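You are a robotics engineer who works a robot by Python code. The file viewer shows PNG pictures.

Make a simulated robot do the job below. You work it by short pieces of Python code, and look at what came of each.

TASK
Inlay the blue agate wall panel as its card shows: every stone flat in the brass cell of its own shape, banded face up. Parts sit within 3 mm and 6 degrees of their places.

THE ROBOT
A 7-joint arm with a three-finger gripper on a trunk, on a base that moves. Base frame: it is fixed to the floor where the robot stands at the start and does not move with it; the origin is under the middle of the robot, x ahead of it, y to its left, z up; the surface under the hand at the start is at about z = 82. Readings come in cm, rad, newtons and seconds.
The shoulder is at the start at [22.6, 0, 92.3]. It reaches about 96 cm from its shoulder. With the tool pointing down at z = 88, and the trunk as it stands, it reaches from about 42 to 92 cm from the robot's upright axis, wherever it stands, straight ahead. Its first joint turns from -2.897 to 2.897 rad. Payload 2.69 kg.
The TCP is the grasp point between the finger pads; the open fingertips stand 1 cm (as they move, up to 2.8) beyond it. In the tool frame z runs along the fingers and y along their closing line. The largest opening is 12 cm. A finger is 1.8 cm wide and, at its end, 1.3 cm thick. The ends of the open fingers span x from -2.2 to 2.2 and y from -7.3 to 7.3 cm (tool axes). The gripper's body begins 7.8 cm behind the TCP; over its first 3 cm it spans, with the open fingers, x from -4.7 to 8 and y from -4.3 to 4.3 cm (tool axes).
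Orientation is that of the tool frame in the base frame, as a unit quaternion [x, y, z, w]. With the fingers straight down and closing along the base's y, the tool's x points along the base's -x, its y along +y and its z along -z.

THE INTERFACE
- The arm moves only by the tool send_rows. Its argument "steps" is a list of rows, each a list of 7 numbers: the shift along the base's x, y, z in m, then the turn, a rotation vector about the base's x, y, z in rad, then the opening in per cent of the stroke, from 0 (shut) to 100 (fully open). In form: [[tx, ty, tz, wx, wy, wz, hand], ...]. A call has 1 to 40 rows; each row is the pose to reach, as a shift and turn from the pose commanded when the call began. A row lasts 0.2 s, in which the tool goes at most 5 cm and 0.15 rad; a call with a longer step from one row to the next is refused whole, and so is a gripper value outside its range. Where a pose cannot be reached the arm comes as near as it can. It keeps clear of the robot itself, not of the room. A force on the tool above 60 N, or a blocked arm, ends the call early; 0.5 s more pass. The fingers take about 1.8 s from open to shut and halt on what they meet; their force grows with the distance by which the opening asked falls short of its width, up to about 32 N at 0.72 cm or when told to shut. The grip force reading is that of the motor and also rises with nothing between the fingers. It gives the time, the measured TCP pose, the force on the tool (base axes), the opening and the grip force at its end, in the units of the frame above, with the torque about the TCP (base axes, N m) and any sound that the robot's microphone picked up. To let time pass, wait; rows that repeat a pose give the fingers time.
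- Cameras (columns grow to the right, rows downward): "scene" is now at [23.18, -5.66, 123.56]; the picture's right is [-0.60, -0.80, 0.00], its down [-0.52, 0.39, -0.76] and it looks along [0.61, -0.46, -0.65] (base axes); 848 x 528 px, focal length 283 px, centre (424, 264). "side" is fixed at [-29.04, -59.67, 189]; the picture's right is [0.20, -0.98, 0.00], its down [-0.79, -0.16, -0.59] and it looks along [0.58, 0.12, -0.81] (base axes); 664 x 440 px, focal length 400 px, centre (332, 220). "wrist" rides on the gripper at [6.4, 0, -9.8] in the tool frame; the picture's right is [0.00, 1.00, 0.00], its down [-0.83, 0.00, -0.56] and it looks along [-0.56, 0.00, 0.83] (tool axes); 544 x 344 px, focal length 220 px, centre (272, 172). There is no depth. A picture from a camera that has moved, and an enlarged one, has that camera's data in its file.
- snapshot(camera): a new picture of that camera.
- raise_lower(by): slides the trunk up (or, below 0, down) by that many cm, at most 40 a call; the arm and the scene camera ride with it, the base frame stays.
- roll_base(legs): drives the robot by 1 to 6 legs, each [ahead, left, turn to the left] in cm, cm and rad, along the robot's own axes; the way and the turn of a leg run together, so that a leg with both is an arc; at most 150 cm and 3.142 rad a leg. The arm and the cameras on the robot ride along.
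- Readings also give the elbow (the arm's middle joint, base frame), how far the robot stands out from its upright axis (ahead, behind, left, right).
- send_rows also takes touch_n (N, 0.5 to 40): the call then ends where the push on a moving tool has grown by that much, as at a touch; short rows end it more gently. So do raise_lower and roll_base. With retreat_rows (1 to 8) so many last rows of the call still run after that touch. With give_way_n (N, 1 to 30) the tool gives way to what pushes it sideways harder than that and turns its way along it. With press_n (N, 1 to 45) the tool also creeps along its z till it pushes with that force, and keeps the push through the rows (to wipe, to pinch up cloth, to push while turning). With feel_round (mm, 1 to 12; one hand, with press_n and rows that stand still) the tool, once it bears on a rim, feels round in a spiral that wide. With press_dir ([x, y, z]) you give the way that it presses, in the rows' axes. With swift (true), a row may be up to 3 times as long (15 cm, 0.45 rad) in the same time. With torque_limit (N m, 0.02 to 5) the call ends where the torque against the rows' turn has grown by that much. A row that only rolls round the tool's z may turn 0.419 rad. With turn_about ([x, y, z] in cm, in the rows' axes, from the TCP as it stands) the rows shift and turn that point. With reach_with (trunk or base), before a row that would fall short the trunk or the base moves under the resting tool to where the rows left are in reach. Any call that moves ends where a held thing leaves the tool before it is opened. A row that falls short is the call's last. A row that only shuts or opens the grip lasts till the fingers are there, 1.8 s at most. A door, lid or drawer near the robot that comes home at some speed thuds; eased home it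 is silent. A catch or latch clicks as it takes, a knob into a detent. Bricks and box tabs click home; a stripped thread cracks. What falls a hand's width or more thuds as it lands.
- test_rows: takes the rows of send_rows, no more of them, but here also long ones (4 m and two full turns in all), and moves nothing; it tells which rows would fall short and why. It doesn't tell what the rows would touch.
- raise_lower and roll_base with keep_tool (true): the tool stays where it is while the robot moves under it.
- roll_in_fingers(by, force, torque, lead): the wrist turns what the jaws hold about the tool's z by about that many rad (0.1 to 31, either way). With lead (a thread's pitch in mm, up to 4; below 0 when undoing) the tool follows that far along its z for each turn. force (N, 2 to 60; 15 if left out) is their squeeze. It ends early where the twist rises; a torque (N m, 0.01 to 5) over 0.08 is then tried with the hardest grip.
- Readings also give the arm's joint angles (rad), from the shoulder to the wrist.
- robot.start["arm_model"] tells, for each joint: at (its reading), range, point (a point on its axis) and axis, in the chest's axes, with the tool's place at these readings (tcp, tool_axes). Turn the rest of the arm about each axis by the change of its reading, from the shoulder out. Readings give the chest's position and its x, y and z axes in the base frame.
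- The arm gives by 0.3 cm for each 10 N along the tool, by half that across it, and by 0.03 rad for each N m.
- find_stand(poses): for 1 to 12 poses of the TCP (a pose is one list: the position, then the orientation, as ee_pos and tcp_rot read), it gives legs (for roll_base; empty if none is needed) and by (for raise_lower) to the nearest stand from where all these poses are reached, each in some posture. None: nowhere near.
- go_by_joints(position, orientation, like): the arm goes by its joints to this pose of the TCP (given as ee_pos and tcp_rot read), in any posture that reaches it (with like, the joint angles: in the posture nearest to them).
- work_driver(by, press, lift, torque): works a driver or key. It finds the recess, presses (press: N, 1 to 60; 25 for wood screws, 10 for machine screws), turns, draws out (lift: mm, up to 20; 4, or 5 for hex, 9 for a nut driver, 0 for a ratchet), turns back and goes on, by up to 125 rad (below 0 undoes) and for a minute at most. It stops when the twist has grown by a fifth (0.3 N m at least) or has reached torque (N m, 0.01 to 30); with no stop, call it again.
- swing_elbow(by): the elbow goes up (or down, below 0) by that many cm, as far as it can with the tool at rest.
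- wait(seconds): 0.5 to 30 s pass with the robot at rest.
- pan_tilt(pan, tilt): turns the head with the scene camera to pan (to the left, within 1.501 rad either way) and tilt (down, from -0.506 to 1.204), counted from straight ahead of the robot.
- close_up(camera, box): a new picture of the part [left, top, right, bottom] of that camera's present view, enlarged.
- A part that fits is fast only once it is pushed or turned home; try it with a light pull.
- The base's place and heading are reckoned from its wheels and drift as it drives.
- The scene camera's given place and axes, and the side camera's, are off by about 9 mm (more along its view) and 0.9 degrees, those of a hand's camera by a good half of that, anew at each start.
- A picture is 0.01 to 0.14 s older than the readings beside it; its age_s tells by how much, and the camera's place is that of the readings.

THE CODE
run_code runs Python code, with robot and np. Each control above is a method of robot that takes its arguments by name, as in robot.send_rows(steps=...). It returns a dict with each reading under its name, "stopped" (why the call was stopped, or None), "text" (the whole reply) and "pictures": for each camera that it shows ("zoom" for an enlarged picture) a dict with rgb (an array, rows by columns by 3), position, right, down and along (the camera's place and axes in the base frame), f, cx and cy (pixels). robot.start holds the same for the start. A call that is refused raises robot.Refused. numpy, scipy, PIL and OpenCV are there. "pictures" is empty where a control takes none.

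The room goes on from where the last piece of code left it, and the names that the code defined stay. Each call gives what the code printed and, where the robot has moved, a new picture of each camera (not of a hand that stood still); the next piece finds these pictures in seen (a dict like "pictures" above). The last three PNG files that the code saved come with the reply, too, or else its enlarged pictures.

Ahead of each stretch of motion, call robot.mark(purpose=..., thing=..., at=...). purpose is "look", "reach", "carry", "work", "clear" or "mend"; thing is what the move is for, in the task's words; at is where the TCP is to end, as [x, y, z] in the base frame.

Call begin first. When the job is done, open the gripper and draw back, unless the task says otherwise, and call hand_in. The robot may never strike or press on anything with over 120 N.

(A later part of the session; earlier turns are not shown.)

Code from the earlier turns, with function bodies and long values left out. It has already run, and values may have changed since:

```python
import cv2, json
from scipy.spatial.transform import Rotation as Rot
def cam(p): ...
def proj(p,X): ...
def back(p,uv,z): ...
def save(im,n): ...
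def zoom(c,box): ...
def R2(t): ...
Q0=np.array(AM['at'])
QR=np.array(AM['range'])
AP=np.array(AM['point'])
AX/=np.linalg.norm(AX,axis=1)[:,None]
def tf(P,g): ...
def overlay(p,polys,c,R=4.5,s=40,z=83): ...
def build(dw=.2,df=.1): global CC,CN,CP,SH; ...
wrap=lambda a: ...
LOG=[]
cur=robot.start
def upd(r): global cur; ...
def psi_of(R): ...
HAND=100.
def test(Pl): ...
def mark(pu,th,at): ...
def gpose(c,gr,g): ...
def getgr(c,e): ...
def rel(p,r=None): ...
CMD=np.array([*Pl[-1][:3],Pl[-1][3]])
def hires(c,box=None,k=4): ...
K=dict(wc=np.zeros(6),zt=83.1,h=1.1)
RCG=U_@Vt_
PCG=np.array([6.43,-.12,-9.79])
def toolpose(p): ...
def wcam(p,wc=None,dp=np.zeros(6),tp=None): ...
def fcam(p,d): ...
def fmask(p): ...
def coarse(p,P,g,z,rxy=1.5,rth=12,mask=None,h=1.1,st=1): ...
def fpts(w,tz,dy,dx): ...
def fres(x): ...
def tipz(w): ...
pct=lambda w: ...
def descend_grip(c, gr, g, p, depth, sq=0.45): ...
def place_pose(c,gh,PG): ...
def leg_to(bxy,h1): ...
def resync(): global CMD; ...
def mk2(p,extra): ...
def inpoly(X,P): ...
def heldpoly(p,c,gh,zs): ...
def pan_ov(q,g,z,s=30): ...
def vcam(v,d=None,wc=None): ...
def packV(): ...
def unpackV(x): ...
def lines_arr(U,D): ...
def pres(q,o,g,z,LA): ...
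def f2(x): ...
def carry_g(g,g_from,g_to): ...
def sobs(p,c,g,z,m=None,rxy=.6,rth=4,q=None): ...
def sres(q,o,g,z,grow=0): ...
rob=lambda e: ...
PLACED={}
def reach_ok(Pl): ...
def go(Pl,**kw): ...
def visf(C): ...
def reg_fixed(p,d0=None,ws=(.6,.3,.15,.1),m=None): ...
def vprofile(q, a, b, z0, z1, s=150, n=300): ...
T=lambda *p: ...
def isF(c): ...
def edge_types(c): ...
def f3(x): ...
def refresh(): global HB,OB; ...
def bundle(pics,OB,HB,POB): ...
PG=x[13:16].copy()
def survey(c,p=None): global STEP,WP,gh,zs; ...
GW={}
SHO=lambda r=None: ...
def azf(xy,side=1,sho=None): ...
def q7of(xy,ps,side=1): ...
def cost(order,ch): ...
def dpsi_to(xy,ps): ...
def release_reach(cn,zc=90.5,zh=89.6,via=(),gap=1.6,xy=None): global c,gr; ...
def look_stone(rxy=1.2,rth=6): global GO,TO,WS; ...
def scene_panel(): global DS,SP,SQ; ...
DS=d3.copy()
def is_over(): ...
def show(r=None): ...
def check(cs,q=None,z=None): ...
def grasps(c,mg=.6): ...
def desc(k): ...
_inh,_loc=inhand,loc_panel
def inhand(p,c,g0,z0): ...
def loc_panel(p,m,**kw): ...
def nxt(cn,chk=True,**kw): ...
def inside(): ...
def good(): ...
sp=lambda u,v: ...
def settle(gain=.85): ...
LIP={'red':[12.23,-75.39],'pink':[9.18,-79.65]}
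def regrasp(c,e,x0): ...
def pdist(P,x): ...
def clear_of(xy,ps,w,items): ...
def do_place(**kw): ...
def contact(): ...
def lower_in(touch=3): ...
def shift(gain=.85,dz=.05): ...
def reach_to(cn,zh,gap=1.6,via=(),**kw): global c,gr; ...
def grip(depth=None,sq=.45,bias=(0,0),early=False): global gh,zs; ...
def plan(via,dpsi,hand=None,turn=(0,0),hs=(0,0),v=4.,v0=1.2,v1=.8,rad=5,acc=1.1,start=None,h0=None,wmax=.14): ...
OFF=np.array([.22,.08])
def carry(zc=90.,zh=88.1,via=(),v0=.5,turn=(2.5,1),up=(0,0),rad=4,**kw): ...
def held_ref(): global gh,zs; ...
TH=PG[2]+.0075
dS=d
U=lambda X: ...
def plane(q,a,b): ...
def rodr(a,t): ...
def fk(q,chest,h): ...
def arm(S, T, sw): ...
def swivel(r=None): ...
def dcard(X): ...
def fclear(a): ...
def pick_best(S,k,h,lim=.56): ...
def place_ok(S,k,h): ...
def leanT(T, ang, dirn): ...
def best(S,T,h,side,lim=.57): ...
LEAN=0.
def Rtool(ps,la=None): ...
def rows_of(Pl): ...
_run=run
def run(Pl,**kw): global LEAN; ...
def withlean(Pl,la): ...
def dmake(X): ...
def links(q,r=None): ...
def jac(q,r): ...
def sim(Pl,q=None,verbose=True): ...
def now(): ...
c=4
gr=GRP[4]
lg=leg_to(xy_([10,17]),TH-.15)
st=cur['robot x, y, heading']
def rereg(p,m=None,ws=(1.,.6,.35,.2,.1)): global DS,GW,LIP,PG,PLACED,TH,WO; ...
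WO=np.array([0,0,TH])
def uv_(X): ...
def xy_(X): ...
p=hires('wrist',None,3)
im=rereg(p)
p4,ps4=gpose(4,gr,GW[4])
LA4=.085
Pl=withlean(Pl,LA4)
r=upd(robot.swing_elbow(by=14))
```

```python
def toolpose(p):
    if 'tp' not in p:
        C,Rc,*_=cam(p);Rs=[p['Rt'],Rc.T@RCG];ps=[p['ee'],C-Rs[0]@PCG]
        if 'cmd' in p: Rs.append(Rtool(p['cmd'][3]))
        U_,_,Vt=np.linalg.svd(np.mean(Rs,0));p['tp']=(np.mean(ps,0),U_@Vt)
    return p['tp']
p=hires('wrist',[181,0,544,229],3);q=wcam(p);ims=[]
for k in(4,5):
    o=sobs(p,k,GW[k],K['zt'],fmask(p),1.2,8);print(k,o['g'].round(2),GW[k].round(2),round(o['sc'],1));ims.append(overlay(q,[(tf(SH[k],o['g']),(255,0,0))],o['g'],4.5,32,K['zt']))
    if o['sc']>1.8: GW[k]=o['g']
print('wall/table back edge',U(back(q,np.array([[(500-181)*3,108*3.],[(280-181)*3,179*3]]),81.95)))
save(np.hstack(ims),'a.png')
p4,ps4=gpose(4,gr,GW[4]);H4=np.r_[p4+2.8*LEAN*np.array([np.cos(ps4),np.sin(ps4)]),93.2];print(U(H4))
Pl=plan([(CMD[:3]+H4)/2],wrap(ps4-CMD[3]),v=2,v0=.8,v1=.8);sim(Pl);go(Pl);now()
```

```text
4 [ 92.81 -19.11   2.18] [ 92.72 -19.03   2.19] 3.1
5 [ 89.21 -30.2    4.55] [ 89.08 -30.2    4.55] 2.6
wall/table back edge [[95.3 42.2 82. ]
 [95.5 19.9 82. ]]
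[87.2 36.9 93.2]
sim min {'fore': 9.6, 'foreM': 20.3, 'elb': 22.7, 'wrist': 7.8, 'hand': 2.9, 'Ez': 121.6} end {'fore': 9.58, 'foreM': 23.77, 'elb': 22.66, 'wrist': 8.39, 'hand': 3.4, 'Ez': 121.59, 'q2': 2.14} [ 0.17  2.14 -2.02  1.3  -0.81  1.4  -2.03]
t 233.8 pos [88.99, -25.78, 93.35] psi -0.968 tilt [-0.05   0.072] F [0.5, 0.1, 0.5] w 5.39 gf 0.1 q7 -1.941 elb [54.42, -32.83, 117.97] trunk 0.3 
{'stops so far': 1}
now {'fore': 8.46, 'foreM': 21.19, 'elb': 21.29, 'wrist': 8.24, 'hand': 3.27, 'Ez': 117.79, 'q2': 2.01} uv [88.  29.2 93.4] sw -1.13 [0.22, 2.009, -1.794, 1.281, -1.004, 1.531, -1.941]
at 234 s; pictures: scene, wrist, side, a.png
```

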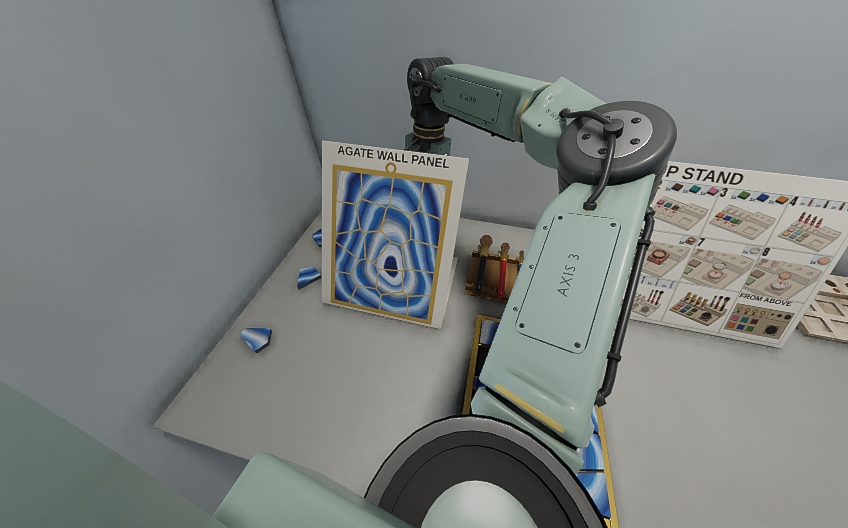

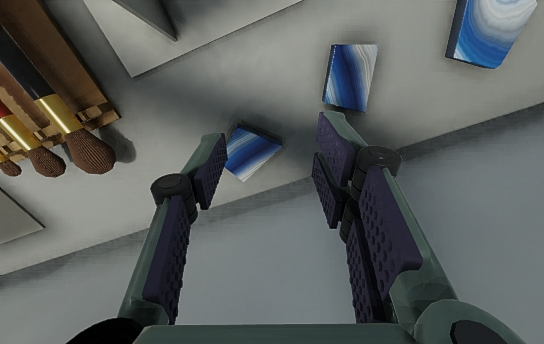

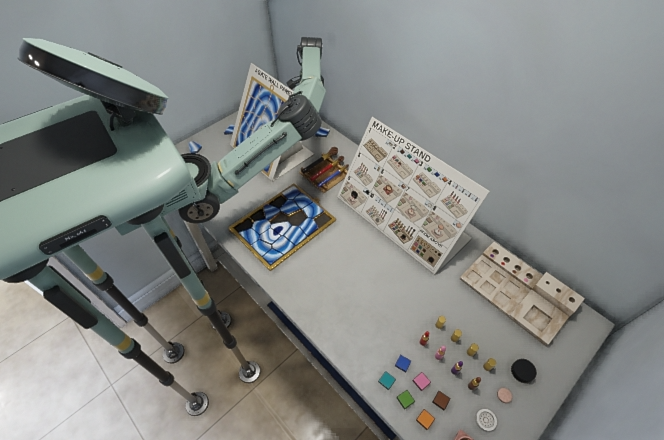

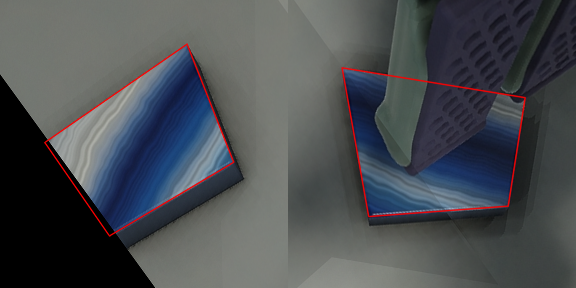

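```python
def nullv(q,r):
    J,_,_=jac(q,r);n=np.linalg.svd(J)[2][-1];return n*np.sign(n[1]+1e-9)
mid=QR.mean(1);hr=(QR[:,1]-QR[:,0])/2
rows=[]
for a,b in zip(LOG,LOG[1:]):
    if abs(a['robot x, y, heading'][2]-b['robot x, y, heading'][2])>.01 or abs(a['chest position'][2]-b['chest position'][2])>1: continue
    qa,qb=np.array(a['joint angles']),np.array(b['joint angles']);dist=np.linalg.norm(np.array(a['ee_pos'])-b['ee_pos'])
    if dist>9 or abs(qa[6]-qb[6])>.5: continue
    qm=(qa+qb)/2;n=nullv(qm,a);x_=(qm-mid)/hr
    rows.append((round(b['clock']-a['clock'],1),round(dist,1),round(float(n@(qb-qa)),3),round(float(-n@(x_/hr)),3),round(float(-n@(x_**3/hr)),3),round(float(-n@(x_**7/hr)),3),round(float(n@(Q0-qm)),2),round(float(swivel(a)),2),qm.round(1).tolist()))
for r_ in rows:
    if abs(r_[2])>.025 or r_ is rows[-1]: print(*r_)
R_=np.array([r_[:7] for r_ in rows]);print(len(R_),np.corrcoef(R_[:-2,2:].T)[0].round(2),np.median(abs(R_[:,2])))
```

```text
1.2 6.1 -0.088 -0.173 -0.095 -0.055 -0.18 -1.41 [0.5, 1.9, -1.0, 2.5, -0.9, 1.6, -1.6]
2.4 4.3 0.249 -0.14 0.032 0.093 -0.34 -1.73 [1.2, 1.7, -0.9, 2.5, -1.0, 1.8, -1.9]
2.0 0.5 -0.086 -0.058 -0.075 -0.056 0.62 -1.36 [0.4, 1.9, -1.3, 2.1, -1.1, 1.6, 1.4]
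1.4 0.1 0.902 -0.207 -0.169 -0.093 -0.66 -1.51 [0.4, 2.0, -1.7, 1.3, -1.1, 1.6, -2.1]
1.3 8.1 -0.367 -0.268 -0.252 -0.179 -0.96 -0.89 [0.3, 2.1, -1.9, 1.3, -0.9, 1.5, -2.1]
56 [ 1.   -0.09  0.29  0.36 -0.16] 0.001
at 234 s; pictures: none, as the robot has not moved
```

```python
def ik(T,Rg,q2,q=None,r=None):
    r=r or cur;q=np.array(r['joint angles']) if q is None else q.copy()
    for it in range(60):
        J,t,R=jac(q,r);e=np.r_[(T-t)/100,Rot.from_matrix(Rg@R.T).as_rotvec(),q2-q[1]];J=np.vstack([J,np.eye(7)[1]])
        dq=J.T@np.linalg.solve(J@J.T+1e-6*np.eye(7),e);q=q+dq*min(1,.15/max(abs(dq).max(),1e-9))
    return q
for la in(.085,.12,.16):
    T=np.r_[p4+2.8*la*np.array([np.cos(ps4),np.sin(ps4)]),85.65]
    print(la,[(q2,round(float(links(ik(T,Rtool(ps4,la),q2))['fore']),2)) for q2 in(2.15,2.08,2.0,1.92,1.85)],{k:round(float(v),1) for k,v in links(ik(T,Rtool(ps4,la),2.0)).items()})
za=zoom('scene',[385,35,600,169]);zb=zoom('side',[235,25,355,105])
pts,axs,t,R=fk(np.array(cur['joint angles']),np.array(cur['chest position']),cur['robot x, y, heading'][2])
ims=[]
for z_,d_ in((za,DS*[0,0,1,0,0,0]),(zb,dS)):
    q=fcam(z_,d_);im=z_['rgb'].copy();C=q['position']
    for s in np.arange(4,27,2.):
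        X=pts[5]-s*axs[4];n=np.cross(X-C,axs[4]);n/=np.linalg.norm(n)
        for k,col in((0,(255,0,0)),(3,(0,255,0)),(-3,(0,255,0)),(4,(255,255,0)),(-4,(255,255,0))):
            u=proj(q,X+k*n);cv2.circle(im,(int(u[0]),int(u[1])),2,col,-1)
    ims.append(im)
save(ims[0],'a.png');save(ims[1],'b.png')
```

```text
0.085 [(2.15, 5.44), (2.08, 4.87), (2.0, 3.98), (1.92, 2.82), (1.85, 1.62)] {'fore': 4.0, 'foreM': 23.9, 'elb': 15.8, 'wrist': 9.1, 'hand': 4.1, 'Ez': 116.8, 'q2': 2.0}
0.12 [(2.15, 5.63), (2.08, 5.03), (2.0, 4.1), (1.92, 2.89), (1.85, 1.75)] {'fore': 4.1, 'foreM': 24.0, 'elb': 15.5, 'wrist': 8.3, 'hand': 3.7, 'Ez': 116.7, 'q2': 2.0}
0.16 [(2.15, 5.81), (2.08, 5.18), (2.0, 4.21), (1.92, 2.94), (1.85, 1.89)] {'fore': 4.2, 'foreM': 24.1, 'elb': 15.1, 'wrist': 7.3, 'hand': 3.1, 'Ez': 116.6, 'q2': 2.0}
at 234 s; pictures: a.png, b.png
```

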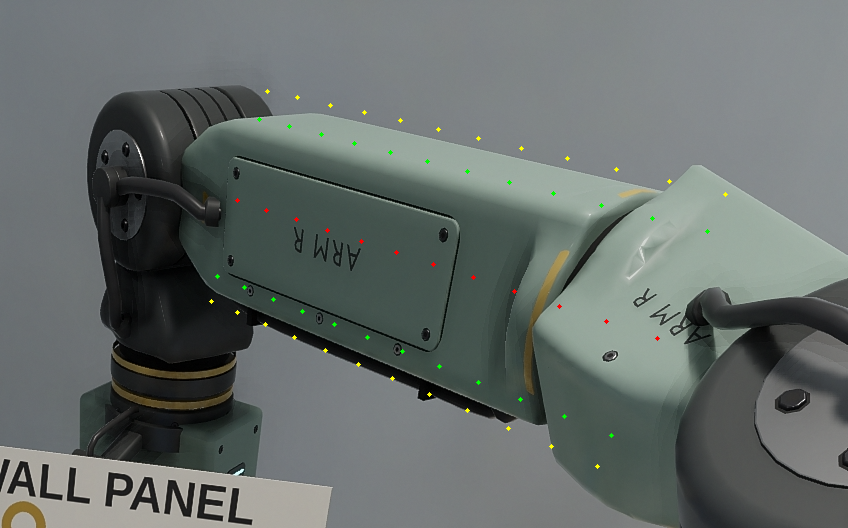

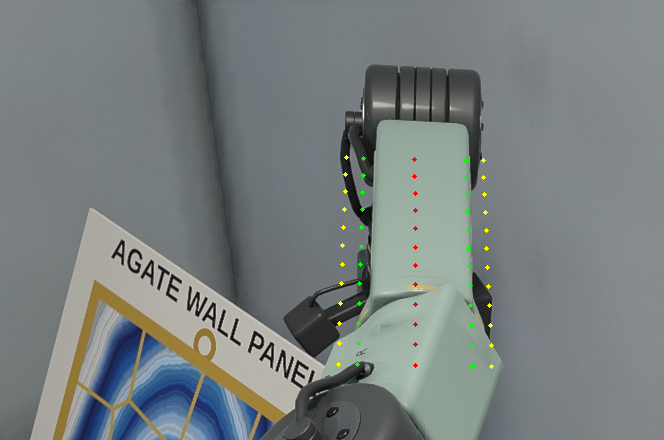

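```python
import inspect
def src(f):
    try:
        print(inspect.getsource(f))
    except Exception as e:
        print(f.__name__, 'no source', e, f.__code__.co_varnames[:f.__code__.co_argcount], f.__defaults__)
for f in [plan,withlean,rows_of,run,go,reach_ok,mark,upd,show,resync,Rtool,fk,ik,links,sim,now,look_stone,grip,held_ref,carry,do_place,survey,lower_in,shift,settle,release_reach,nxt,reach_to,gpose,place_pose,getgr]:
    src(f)
```

```text
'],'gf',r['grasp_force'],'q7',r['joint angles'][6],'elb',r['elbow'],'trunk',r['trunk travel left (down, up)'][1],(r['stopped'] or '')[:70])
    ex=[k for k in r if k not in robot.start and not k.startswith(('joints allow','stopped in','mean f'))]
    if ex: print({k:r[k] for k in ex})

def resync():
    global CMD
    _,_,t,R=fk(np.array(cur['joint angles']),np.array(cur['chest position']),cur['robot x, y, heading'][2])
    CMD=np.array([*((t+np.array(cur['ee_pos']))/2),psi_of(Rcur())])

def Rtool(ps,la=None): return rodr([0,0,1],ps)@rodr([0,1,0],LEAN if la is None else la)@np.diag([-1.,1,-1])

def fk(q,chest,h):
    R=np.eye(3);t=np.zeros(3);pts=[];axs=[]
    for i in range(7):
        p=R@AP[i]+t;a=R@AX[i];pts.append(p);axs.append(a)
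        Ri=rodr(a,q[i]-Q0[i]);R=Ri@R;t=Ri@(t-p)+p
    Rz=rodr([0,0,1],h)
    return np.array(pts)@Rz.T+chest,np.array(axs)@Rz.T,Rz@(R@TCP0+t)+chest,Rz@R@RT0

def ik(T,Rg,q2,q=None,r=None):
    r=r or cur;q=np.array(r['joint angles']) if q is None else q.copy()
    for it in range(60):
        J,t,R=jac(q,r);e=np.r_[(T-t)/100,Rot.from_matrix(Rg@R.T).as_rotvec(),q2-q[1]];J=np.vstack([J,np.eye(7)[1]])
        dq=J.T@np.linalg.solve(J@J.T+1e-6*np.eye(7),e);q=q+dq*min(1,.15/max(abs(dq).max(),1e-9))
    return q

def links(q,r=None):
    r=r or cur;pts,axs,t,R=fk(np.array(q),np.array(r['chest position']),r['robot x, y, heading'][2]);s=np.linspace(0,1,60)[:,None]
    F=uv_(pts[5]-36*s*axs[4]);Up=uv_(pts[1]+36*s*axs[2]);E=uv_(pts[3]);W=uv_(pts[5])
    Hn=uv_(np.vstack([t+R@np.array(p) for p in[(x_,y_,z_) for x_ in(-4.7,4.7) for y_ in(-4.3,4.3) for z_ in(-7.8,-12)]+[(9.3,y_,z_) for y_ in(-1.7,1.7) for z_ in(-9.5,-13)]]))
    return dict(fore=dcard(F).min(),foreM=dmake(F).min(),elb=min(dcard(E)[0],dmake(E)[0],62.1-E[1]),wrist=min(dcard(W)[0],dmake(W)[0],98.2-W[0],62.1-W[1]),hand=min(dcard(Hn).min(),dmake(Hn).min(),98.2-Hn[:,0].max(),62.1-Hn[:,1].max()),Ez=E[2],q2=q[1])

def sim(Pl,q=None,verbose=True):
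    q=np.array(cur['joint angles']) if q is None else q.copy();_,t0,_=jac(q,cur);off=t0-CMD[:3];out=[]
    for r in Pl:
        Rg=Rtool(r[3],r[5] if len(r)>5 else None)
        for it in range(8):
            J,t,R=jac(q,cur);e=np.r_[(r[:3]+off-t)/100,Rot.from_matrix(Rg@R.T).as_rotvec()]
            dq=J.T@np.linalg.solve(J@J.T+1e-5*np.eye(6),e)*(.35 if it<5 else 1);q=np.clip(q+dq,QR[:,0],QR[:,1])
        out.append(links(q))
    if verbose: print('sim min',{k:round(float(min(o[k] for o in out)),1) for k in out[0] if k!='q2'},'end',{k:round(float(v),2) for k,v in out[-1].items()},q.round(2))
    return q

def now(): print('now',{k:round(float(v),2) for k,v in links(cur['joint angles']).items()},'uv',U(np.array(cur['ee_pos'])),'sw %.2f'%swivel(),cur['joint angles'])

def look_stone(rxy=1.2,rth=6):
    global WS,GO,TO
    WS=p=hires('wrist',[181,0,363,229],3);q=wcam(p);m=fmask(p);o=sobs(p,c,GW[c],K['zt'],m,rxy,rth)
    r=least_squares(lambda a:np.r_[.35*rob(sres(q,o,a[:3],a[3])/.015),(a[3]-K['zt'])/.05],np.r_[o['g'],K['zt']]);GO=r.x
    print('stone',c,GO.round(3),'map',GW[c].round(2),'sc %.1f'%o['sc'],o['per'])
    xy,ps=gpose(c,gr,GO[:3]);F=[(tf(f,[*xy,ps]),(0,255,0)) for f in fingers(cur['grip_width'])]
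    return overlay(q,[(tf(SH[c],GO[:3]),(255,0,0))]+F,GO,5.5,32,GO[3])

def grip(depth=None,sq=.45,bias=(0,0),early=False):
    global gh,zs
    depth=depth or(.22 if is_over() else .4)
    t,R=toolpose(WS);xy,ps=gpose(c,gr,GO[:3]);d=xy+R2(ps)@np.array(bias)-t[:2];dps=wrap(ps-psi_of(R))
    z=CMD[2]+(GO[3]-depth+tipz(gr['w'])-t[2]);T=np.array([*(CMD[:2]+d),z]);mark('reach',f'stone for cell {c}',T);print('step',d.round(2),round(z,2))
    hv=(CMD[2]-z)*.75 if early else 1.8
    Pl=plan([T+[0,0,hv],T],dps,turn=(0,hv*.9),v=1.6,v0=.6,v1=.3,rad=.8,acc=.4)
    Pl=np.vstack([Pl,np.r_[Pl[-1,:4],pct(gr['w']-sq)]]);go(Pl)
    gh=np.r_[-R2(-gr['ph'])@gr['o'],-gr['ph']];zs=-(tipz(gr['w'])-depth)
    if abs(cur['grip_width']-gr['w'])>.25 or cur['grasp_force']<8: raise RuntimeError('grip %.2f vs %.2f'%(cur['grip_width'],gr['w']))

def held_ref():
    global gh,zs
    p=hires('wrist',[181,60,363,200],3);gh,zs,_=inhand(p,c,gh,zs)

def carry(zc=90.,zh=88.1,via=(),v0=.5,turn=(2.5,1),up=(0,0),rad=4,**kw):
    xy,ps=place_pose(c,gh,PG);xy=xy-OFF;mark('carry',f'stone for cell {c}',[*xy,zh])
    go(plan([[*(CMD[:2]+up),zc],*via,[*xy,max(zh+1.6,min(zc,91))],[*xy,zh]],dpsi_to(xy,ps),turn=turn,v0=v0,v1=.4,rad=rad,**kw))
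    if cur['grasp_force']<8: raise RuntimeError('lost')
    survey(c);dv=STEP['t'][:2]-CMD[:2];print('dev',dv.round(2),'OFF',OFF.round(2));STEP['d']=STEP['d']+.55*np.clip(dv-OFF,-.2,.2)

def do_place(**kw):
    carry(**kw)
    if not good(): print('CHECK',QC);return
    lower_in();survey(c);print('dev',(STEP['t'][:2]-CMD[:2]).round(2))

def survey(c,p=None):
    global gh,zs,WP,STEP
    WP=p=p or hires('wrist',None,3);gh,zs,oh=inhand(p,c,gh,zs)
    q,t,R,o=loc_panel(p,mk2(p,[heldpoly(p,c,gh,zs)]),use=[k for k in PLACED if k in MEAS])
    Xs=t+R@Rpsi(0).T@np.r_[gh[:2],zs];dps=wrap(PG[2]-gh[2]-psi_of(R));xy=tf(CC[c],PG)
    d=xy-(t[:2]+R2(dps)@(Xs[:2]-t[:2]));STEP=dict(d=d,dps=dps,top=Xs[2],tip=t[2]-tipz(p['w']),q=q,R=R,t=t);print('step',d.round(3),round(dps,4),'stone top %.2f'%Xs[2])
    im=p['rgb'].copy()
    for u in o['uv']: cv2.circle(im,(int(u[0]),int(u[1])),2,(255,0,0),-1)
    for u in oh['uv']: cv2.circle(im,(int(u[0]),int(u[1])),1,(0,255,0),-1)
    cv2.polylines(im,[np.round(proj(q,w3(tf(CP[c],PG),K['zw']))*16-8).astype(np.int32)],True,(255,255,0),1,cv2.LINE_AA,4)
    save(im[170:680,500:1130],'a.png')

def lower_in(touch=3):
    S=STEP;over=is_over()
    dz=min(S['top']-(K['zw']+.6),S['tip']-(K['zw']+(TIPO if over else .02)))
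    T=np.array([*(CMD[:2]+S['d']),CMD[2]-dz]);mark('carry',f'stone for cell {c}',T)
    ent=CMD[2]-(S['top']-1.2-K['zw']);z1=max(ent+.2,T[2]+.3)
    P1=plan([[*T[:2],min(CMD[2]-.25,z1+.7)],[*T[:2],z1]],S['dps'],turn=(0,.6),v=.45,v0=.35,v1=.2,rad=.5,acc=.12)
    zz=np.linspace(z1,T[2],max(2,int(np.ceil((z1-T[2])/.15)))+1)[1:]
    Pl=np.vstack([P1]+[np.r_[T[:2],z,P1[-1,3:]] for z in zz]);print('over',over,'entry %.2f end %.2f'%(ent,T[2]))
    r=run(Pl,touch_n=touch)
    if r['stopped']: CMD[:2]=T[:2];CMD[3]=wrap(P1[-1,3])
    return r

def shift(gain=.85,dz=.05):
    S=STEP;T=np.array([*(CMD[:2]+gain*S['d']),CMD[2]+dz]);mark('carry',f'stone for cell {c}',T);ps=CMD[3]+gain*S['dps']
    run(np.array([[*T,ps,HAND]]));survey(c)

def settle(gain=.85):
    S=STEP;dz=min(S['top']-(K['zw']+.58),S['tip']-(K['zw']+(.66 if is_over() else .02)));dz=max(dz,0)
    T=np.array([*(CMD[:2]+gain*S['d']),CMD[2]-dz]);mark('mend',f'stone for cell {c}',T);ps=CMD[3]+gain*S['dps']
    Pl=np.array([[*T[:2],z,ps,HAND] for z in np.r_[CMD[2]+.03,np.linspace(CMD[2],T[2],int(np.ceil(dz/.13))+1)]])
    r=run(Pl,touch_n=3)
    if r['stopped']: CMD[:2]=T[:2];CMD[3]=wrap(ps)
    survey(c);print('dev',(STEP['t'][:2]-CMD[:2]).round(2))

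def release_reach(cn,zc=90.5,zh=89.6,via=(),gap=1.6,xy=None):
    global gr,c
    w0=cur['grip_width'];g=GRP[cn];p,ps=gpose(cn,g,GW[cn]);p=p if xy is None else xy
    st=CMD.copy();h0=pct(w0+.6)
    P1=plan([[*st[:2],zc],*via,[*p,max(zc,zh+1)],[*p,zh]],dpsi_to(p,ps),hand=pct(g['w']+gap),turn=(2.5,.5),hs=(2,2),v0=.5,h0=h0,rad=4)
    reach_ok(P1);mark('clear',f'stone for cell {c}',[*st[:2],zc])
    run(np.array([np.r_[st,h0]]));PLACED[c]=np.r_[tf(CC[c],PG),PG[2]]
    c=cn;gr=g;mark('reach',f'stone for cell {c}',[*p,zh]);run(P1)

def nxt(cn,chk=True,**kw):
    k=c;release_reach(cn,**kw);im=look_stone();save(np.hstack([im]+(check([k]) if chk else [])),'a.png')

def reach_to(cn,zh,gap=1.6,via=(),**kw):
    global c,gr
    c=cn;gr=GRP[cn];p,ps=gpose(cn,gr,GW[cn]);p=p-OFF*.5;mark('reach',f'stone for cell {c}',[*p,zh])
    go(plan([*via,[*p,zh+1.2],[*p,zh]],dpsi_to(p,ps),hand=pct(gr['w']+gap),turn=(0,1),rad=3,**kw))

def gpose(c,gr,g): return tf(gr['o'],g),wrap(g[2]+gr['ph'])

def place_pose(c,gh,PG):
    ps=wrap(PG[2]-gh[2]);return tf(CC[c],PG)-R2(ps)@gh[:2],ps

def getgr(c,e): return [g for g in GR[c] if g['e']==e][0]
at 234 s; pictures: none, as the robot has not moved
```

```python
now();print(CMD,LEAN,HAND,OFF,p4,ps4,H4,gr)
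a=robot.snapshot(camera='scene')['pictures']['scene']['rgb'];b=robot.snapshot(camera='side')['pictures']['side']['rgb'];w=robot.snapshot(camera='wrist')['pictures']['wrist']['rgb']
save(a,'a.png');save(b,'b.png');save(w,'c.png')
```

```text
now {'fore': 8.46, 'foreM': 21.19, 'elb': 21.29, 'wrist': 8.24, 'hand': 3.27, 'Ez': 117.79, 'q2': 2.01} uv [88.  29.2 93.4] sw -1.13 [0.22, 2.009, -1.794, 1.281, -1.004, 1.531, -1.941]
[ 88.69270056 -25.93887548  93.35        -0.96565291] 0.085 44.68448911834703 [0.22 0.08] [ 92.51739806 -18.82433383] -0.9656529055044816 [ 92.65279151 -19.02006991  93.2       ] {'e': 1, 'ph': np.float64(-3.141592653589793), 'o': array([0.4       , 0.07938992]), 'w': np.float64(3.762138694201644), 'al': np.float64(4.016066650512817), 'cost': np.float64(0.1132884870078355), 'x0': np.float64(-0.39999999999999925), 'kx': np.float64(0.5000000000000009), 'ov': np.float64(1.7219533314280269), 'sup': np.float64(1.3), 'cov': [3]}
at 234 s; pictures: a.png, b.png, c.png
```

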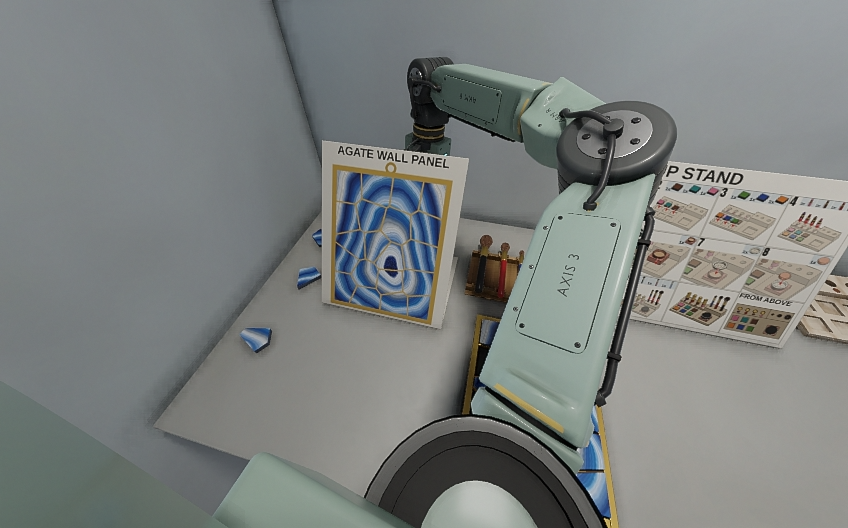

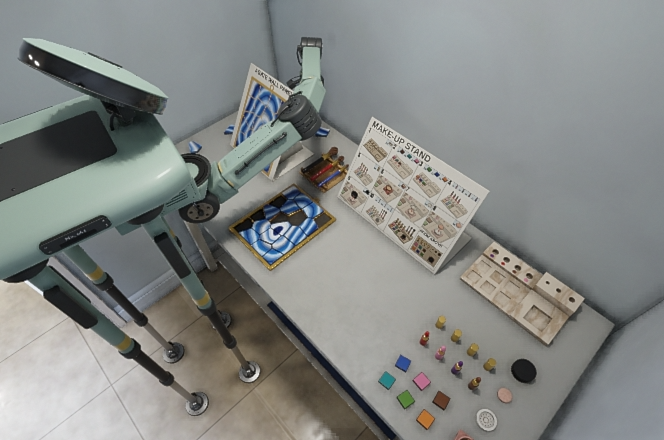

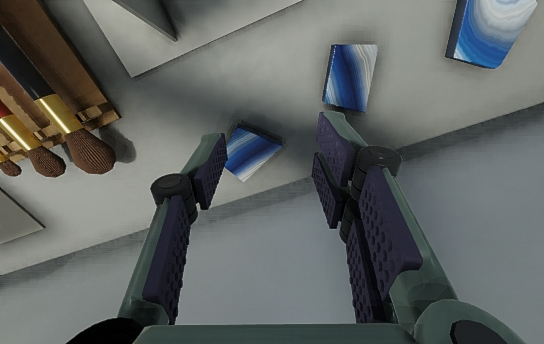

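```python
print(QR.round(3))
p=hires('wrist',[260,0,442,172],3);q=wcam(p);m=fmask(p);o=sobs(p,4,GW[4],K['zt'],m,1.2,6)
print(o['g'].round(3),GW[4].round(3),o['sc'],o['per'],o['grow'])
save(overlay(q,[(tf(SH[4],o['g']),(255,0,0))],o['g'],5.5,40,K['zt']),'a.png')
G4=o['g'].copy()
p4,ps4=gpose(4,gr,G4)
def tcp4(z,la=LEAN):
    # TCP so that the finger ends' middle (2.8 along tool z) lies over p4
    ax=Rtool(ps4,la)[:,2];return np.r_[p4-ax[:2]*2.8,z]
for z in (91,89.5,88.5,87,85.7):
    T=tcp4(z)
    for q2 in (2.15,2.08,2.0):
        qq=ik(T,Rtool(ps4),q2);print(z,q2,{k:round(float(v),2) for k,v in links(qq).items()},qq.round(2))
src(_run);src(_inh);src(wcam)
```

```text
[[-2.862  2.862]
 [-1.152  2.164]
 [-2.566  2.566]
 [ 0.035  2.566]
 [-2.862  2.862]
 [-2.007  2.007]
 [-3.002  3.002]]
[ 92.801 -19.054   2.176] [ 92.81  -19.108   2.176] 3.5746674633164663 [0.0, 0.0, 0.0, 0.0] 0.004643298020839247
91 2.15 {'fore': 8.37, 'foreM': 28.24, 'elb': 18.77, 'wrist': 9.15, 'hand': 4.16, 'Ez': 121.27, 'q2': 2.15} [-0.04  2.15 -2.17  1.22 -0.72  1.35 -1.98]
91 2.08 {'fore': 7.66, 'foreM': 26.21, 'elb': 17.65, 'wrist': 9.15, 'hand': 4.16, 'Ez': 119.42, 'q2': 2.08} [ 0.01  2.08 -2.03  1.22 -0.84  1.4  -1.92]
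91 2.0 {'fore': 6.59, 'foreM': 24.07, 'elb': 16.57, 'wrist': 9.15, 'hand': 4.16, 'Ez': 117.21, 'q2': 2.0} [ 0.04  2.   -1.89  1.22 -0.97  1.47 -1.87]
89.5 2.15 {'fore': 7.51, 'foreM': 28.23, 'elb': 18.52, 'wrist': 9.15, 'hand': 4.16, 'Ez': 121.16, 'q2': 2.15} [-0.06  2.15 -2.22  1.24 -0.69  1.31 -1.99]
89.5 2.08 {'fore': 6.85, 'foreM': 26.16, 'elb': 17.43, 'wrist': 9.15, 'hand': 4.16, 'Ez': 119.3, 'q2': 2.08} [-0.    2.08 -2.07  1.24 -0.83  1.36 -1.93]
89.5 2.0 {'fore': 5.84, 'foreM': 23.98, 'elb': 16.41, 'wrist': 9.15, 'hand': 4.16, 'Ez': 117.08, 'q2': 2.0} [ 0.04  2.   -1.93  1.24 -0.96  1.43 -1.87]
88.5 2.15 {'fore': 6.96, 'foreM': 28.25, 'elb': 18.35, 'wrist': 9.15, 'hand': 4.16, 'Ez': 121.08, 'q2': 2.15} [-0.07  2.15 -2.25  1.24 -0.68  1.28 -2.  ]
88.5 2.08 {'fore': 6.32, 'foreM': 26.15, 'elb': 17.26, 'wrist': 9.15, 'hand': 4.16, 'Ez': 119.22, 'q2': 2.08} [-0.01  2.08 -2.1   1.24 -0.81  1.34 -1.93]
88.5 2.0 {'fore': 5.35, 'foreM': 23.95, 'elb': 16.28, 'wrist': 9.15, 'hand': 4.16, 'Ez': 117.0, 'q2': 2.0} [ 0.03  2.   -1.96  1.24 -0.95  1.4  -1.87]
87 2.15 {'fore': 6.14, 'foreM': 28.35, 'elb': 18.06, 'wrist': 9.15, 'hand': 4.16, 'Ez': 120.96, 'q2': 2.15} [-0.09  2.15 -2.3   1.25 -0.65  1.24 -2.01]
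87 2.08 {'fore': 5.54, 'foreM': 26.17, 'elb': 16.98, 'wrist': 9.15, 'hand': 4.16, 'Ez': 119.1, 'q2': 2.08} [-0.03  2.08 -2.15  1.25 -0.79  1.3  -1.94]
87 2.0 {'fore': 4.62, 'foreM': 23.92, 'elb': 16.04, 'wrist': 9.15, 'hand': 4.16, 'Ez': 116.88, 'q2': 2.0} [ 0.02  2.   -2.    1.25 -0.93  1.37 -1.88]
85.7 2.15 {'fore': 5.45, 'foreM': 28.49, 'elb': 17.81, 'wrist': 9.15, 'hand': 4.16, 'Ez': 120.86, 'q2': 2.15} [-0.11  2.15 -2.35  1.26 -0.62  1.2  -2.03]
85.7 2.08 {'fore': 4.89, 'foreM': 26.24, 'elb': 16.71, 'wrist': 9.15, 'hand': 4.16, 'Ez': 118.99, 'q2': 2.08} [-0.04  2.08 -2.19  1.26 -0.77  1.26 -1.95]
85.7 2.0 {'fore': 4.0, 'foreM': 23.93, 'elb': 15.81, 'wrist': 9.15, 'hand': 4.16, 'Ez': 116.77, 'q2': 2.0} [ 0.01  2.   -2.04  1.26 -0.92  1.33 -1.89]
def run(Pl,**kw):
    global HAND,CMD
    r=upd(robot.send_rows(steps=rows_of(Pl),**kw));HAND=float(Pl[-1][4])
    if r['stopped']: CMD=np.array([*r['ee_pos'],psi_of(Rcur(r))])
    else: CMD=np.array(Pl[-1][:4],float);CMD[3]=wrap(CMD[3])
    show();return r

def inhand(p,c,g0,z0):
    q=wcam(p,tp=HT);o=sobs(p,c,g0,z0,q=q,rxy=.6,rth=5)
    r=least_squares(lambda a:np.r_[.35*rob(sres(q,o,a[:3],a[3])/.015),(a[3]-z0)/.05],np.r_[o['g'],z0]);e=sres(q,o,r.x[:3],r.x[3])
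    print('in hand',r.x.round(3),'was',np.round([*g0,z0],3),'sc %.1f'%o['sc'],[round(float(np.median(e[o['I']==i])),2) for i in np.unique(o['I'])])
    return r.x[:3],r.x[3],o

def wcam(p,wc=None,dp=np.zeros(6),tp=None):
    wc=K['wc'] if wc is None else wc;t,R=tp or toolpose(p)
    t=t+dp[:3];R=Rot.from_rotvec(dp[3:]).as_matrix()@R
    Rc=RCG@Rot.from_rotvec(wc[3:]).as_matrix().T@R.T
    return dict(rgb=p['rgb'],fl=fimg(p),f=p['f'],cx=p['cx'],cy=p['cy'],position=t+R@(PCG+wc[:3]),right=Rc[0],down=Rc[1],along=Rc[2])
at 234 s; pictures: a.png
```

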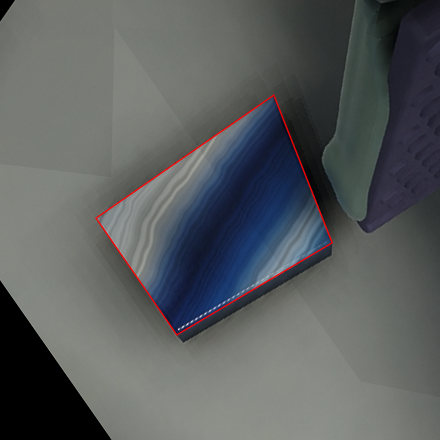

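```python
def jpath(qa,qb,n=11):
    for s_ in np.linspace(0,1,n):
        qq=qa+(qb-qa)*s_;_,_,t,R=fk(qq,np.array(cur['chest position']),cur['robot x, y, heading'][2])
        print(round(s_,2),U(t),{k:round(float(v),2) for k,v in links(qq).items()})
qa=np.array(cur['joint angles']);T=tcp4(88.8);qb=ik(T,Rtool(ps4),2.15);jpath(qa,qb,6)
print(cur['ee_pos'],cur['tcp_rot'],Rot.from_matrix(Rtool(CMD[3])).as_quat(),CMD)
qc=ik(tcp4(85.7),Rtool(ps4),2.15);jpath(qb,qc,4)
```

```text
0.0 [88.  29.3 93.4] {'fore': 8.46, 'foreM': 21.19, 'elb': 21.29, 'wrist': 8.24, 'hand': 3.27, 'Ez': 117.79, 'q2': 2.01}
0.2 [87.6 31.2 92.1] {'fore': 7.8, 'foreM': 22.44, 'elb': 20.19, 'wrist': 8.36, 'hand': 3.56, 'Ez': 118.45, 'q2': 2.04}
0.4 [87.3 32.9 91. ] {'fore': 7.52, 'foreM': 23.78, 'elb': 19.33, 'wrist': 8.52, 'hand': 3.82, 'Ez': 119.1, 'q2': 2.07}
0.6 [87.1 34.4 90.1] {'fore': 7.33, 'foreM': 25.21, 'elb': 18.73, 'wrist': 8.72, 'hand': 4.02, 'Ez': 119.76, 'q2': 2.09}
0.8 [87.1 35.7 89.3] {'fore': 7.2, 'foreM': 26.7, 'elb': 18.42, 'wrist': 8.94, 'hand': 4.13, 'Ez': 120.43, 'q2': 2.12}
1.0 [87.2 36.9 88.8] {'fore': 7.12, 'foreM': 28.24, 'elb': 18.4, 'wrist': 9.15, 'hand': 4.16, 'Ez': 121.11, 'q2': 2.15}
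[88.99, -25.78, 93.35] [0.465, 0.884, 0.02, -0.039] [ 0.46386513  0.88488642  0.01972615 -0.03763033] [ 88.69270056 -25.93887548  93.35        -0.96565291]
0.0 [87.2 36.9 88.8] {'fore': 7.12, 'foreM': 28.24, 'elb': 18.4, 'wrist': 9.15, 'hand': 4.16, 'Ez': 121.11, 'q2': 2.15}
0.33 [87.2 37.  87.7] {'fore': 6.54, 'foreM': 28.32, 'elb': 18.19, 'wrist': 9.15, 'hand': 4.16, 'Ez': 121.02, 'q2': 2.15}
0.67 [87.2 37.  86.7] {'fore': 5.98, 'foreM': 28.41, 'elb': 17.99, 'wrist': 9.15, 'hand': 4.17, 'Ez': 120.94, 'q2': 2.15}
1.0 [87.2 36.9 85.7] {'fore': 5.45, 'foreM': 28.49, 'elb': 17.81, 'wrist': 9.15, 'hand': 4.16, 'Ez': 120.86, 'q2': 2.15}
at 234 s; pictures: none, as the robot has not moved
```

```python
def gojoint(T,ps,q2,la=None,like=None):
    global CMD,LEAN
    Rg=Rtool(ps,la);qq=ik(T,Rg,q2) if like is None else like
    r=upd(robot.go_by_joints(position=[float(a) for a in T],orientation=[float(a) for a in Rot.from_matrix(Rg).as_quat()],like=[float(a) for a in qq]))
    CMD=np.array([*T,wrap(ps)])
    if la is not None: LEAN=la
    show();now();return r
T=tcp4(88.8);T[:2]-=OFF*.5;mark('reach','stone for cell 4',T)
r=gojoint(T,ps4,2.15);print(r['text'][:600])
```

```text
t 234.9 pos [92.57, -18.97, 88.86] psi -0.968 tilt [-0.049  0.071] F [-0.9, 0.4, 0.3] w 5.39 gf 0.0 q7 -1.871 elb [58.48, -28.93, 117.17] trunk 0.3 
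{'stops so far': 1}
now {'fore': 5.67, 'foreM': 24.01, 'elb': 16.52, 'wrist': 9.13, 'hand': 4.12, 'Ez': 117.33, 'q2': 2.0} uv [87.1 36.9 88.9] sw -1.02 [0.035, 2.002, -1.955, 1.246, -0.948, 1.405, -1.871]
clock: 234.9
ee_pos: [92.57, -18.97, 88.86]
tcp_rot: [0.465, 0.884, 0.02, -0.038]
force: [-0.9, 0.4, 0.3]
wrist_torque: [0.02, 0.0, 0.0]
grip_width: 5.39
grasp_force: 0.0
joint angles: [0.035, 2.002, -1.955, 1.246, -0.948, 1.405, -1.871]
elbow: [58.48, -28.93, 117.17]
trunk travel left (down, up): [-61.0, 0.3]
robot x, y, heading: [16.57, 8.11, -0.759]
stands out: [80.8, 30.6, 37.4, 30.6]
chest position: [25.92, -0.62, 103.49]
chest axes: [[0.7271, -0.6865, 0.0004], [0.6865, 0.7271, 0.0002], [-0.0004, 0.0001, 1.0]]
head pan, tilt: [0.4, 0.85]
stops so far: 1
at 235 s; pictures: scene, wrist, side
```

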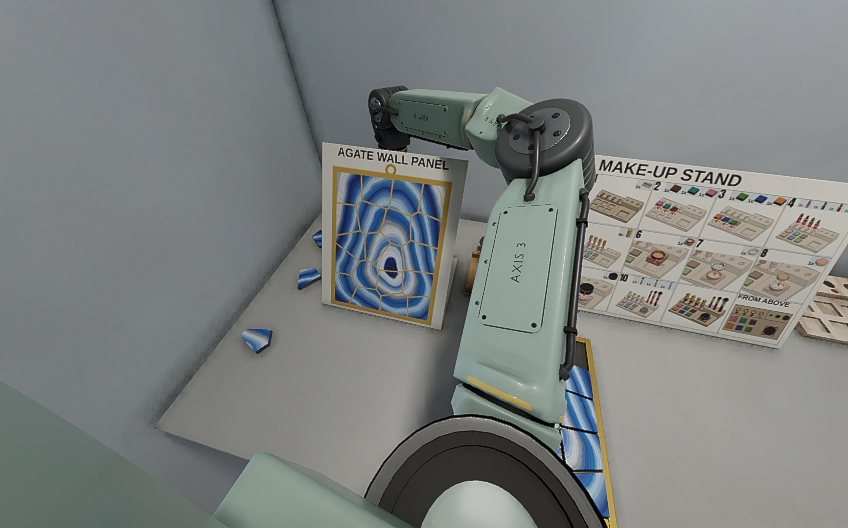

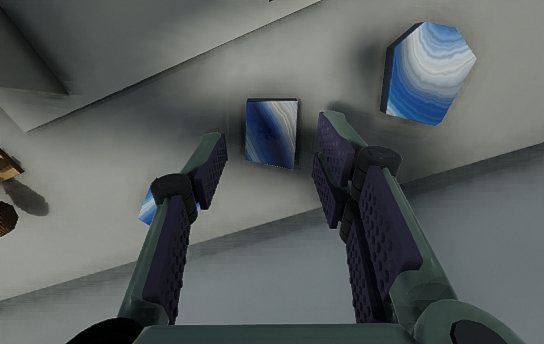

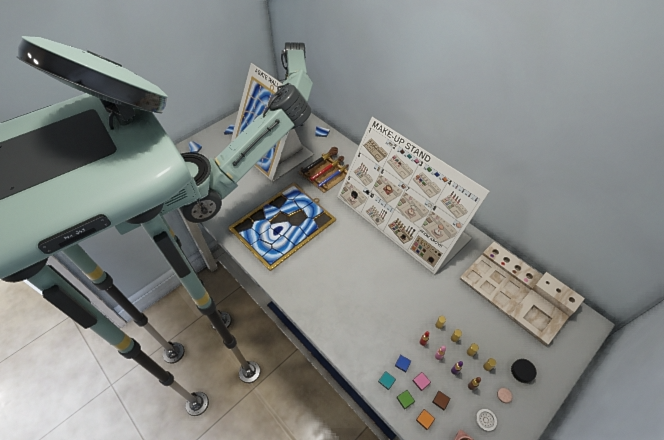

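```python
for L_ in LOG[-7:]:
    print(L_['clock'],L_['ee_pos'],L_['joint angles'],L_['elbow'],L_['trunk travel left (down, up)'])
print(AX[0],AP[0],AP[1])
pts,axs,t,R=fk(np.array(cur['joint angles']),np.array(cur['chest position']),cur['robot x, y, heading'][2]);print(uv_(pts).round(1))
a=robot.close_up(camera='scene',box=[350,70,520,176])['pictures']['zoom'];b=robot.close_up(camera='side',box=[230,30,350,130])['pictures']['zoom']
save(a['rgb'],'a.png');save(b['rgb'],'b.png');print(a['position'],U(np.array(a['position'])))
save(look_stone(),'c.png')
```

```text
215.0 [39.59, -20.74, 86.62] [-0.009, 1.873, -1.478, 2.347, -1.286, 1.428, 1.944] [26.25, -54.02, 114.39] [-61.2, 0.1]
219.2 [58.55, -33.12, 91.37] [-0.087, 1.71, -1.414, 1.663, -1.414, 1.712, -0.778] [29.07, -53.24, 109.22] [-61.2, 0.1]
227.8 [58.84, -32.32, 91.42] [1.107, 1.573, -1.222, 2.243, -1.344, 1.836, -1.084] [25.81, -43.07, 104.63] [-61.0, 0.3]
231.1 [84.85, -32.79, 93.18] [0.401, 1.78, -1.478, 1.344, -1.304, 1.74, -1.97] [50.54, -38.65, 111.1] [-61.0, 0.3]
232.5 [84.86, -32.74, 93.11] [0.333, 2.157, -2.0, 1.342, -0.81, 1.403, -2.161] [50.27, -33.37, 122.15] [-61.0, 0.3]
233.8 [88.99, -25.78, 93.35] [0.22, 2.009, -1.794, 1.281, -1.004, 1.531, -1.941] [54.42, -32.83, 117.97] [-61.0, 0.3]
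234.9 [92.57, -18.97, 88.86] [0.035, 2.002, -1.955, 1.246, -0.948, 1.405, -1.871] [58.48, -28.93, 117.17] [-61.0, 0.3]
[ 0.  0. -1.] [10.  0. 10.] [10.  0.  0.]
[[ 31.6  12.8 113.5]
 [ 31.6  12.8 103.5]
 [ 41.3  10.9 108. ]
 [ 64.9   9.6 117.3]
 [ 74.4  17.  116.9]
 [ 89.1  36.  112.3]
 [ 88.5  36.2 105.3]]
[ 36.14  -5.8  133.44] [ 33.1  15.9 133.4]
stone 4 [ 92.738 -19.05    2.178  83.084] map [ 92.81 -19.11   2.18] sc 3.5 [-0.01, 0.0, -0.01, 0.01]
at 235 s; pictures: a.png, b.png, c.png
```

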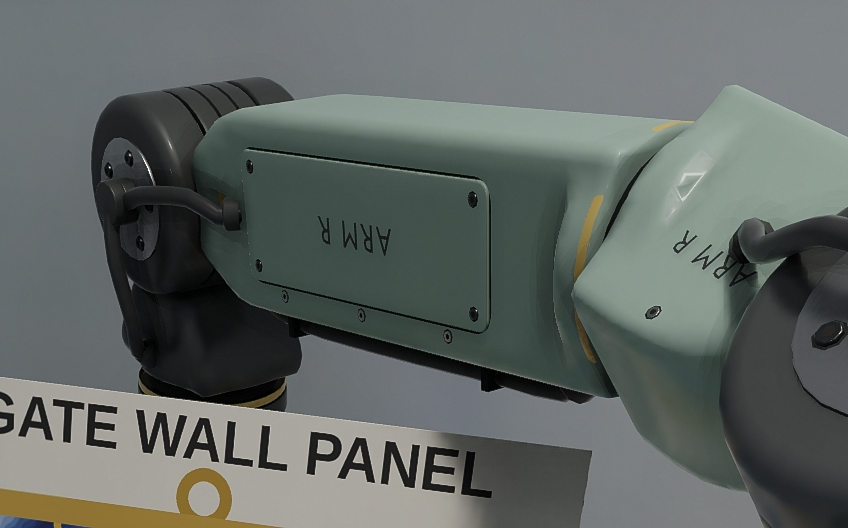

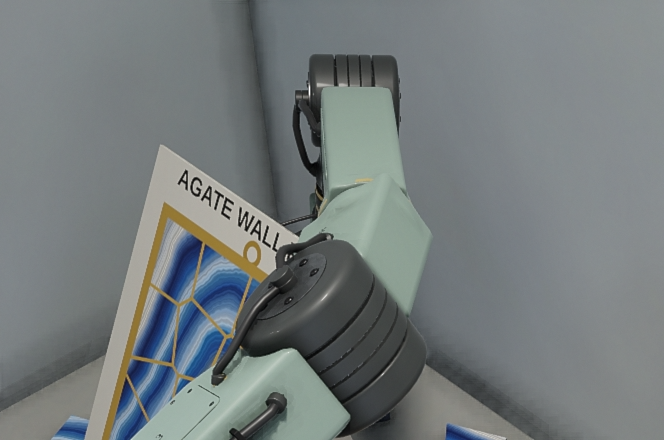

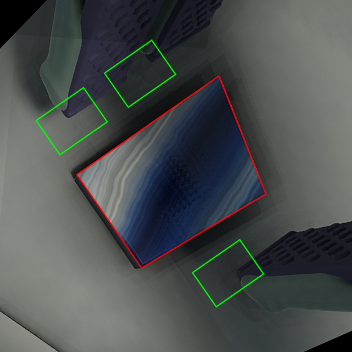

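```python
mark('reach','stone for cell 4',CMD[:3]);r=upd(robot.swing_elbow(by=4));show();now()
save(look_stone(),'c.png');print(CMD,toolpose(WS)[0])
a=robot.close_up(camera='scene',box=[350,70,520,176])['pictures']['zoom'];save(a['rgb'],'a.png')
```

```text
t 236.0 pos [92.59, -19.01, 88.71] psi -0.968 tilt [-0.047  0.07 ] F [0.4, -0.2, 0.3] w 5.39 gf 0.2 q7 -1.993 elb [58.77, -25.62, 121.05] trunk 0.3 
{'stops so far': 1}
now {'fore': 7.13, 'foreM': 28.3, 'elb': 18.5, 'wrist': 9.22, 'hand': 4.23, 'Ez': 121.2, 'q2': 2.15} uv [87.2 36.9 88.7] sw -0.72 [-0.061, 2.154, -2.239, 1.248, -0.679, 1.283, -1.993]
stone 4 [ 92.863 -19.077   2.177  83.07 ] map [ 92.81 -19.11   2.18] sc 3.5 [-0.01, 0.0, -0.01, 0.01]
[ 92.53381486 -19.00603277  88.8         -0.96555247] [ 92.67773851 -19.03279112  88.78233656]
at 236 s; pictures: scene, wrist, side, c.png, a.png
```

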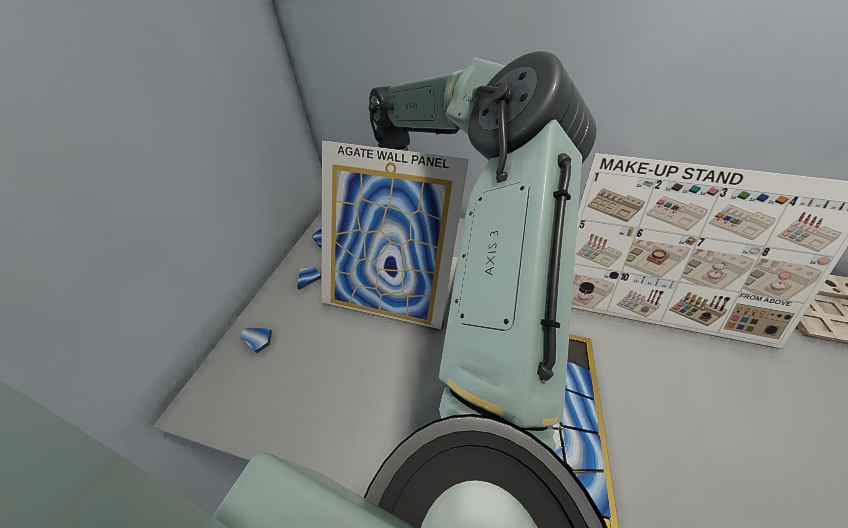

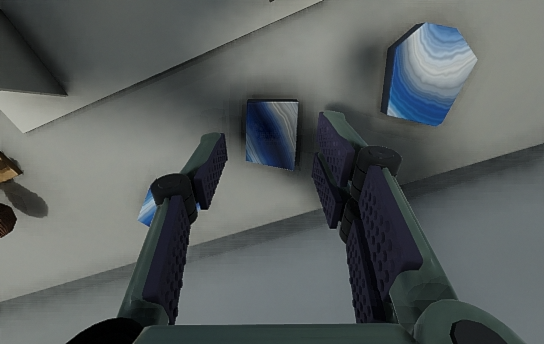

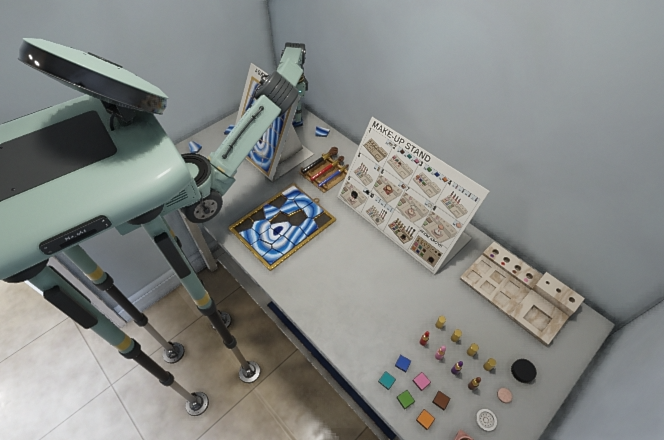

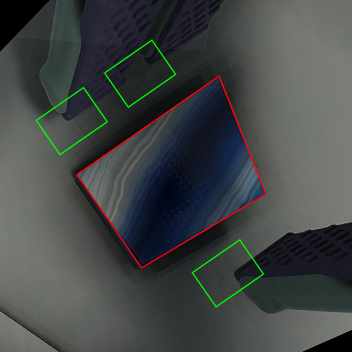

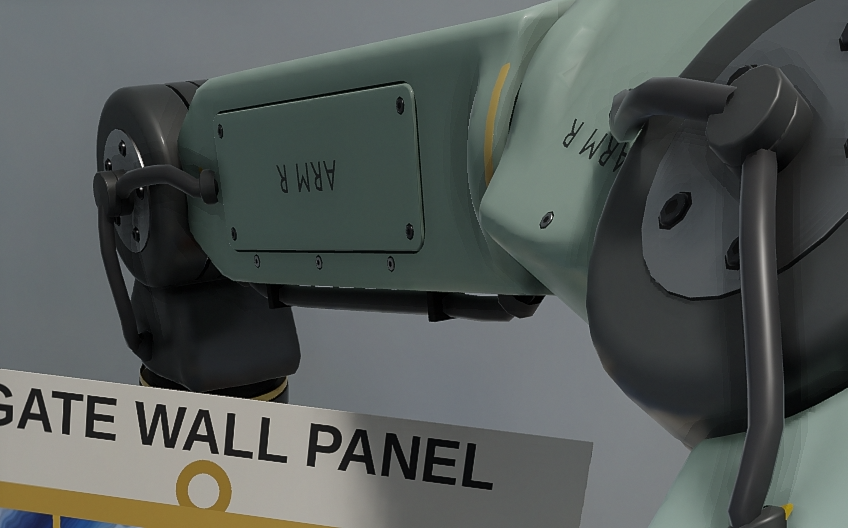

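```python
t,R=toolpose(WS);xy,ps=gpose(c,gr,GO[:3]);tz=tipz(gr['w']);DEP=.2
tip=t+R[:,2]*tz;d=np.r_[xy,GO[3]-DEP]-tip;dps=wrap(ps-psi_of(R));print(d.round(2),dps)
T=CMD[:3]+d;mark('reach','stone for cell 4',T)
Pl=np.array([[*T[:2],T[2]+1.0,CMD[3]+dps,pct(gr['w']+1.3)],[*T,CMD[3]+dps,pct(gr['w']+.9)]])
go(Pl);now()
a=robot.close_up(camera='scene',box=[350,70,520,176])['pictures']['zoom'];save(a['rgb'],'a.png')
```

```text
[ 0.03  0.04 -3.12] 0.0018942750658137442
t 236.9 pos [92.88, -18.9, 85.76] psi -0.968 tilt [-0.049  0.071] F [0.0, 0.2, -0.2] w 4.71 gf 0.1 q7 -1.941 elb [59.57, -27.2, 118.41] trunk 0.3 
{'stops so far': 1}
now {'fore': 4.9, 'foreM': 25.66, 'elb': 16.36, 'wrist': 8.79, 'hand': 3.78, 'Ez': 118.63, 'q2': 2.06} uv [87.3 37.1 85.8] sw -0.82 [-0.033, 2.063, -2.166, 1.253, -0.794, 1.271, -1.941]
at 237 s; pictures: scene, wrist, side, a.png
```

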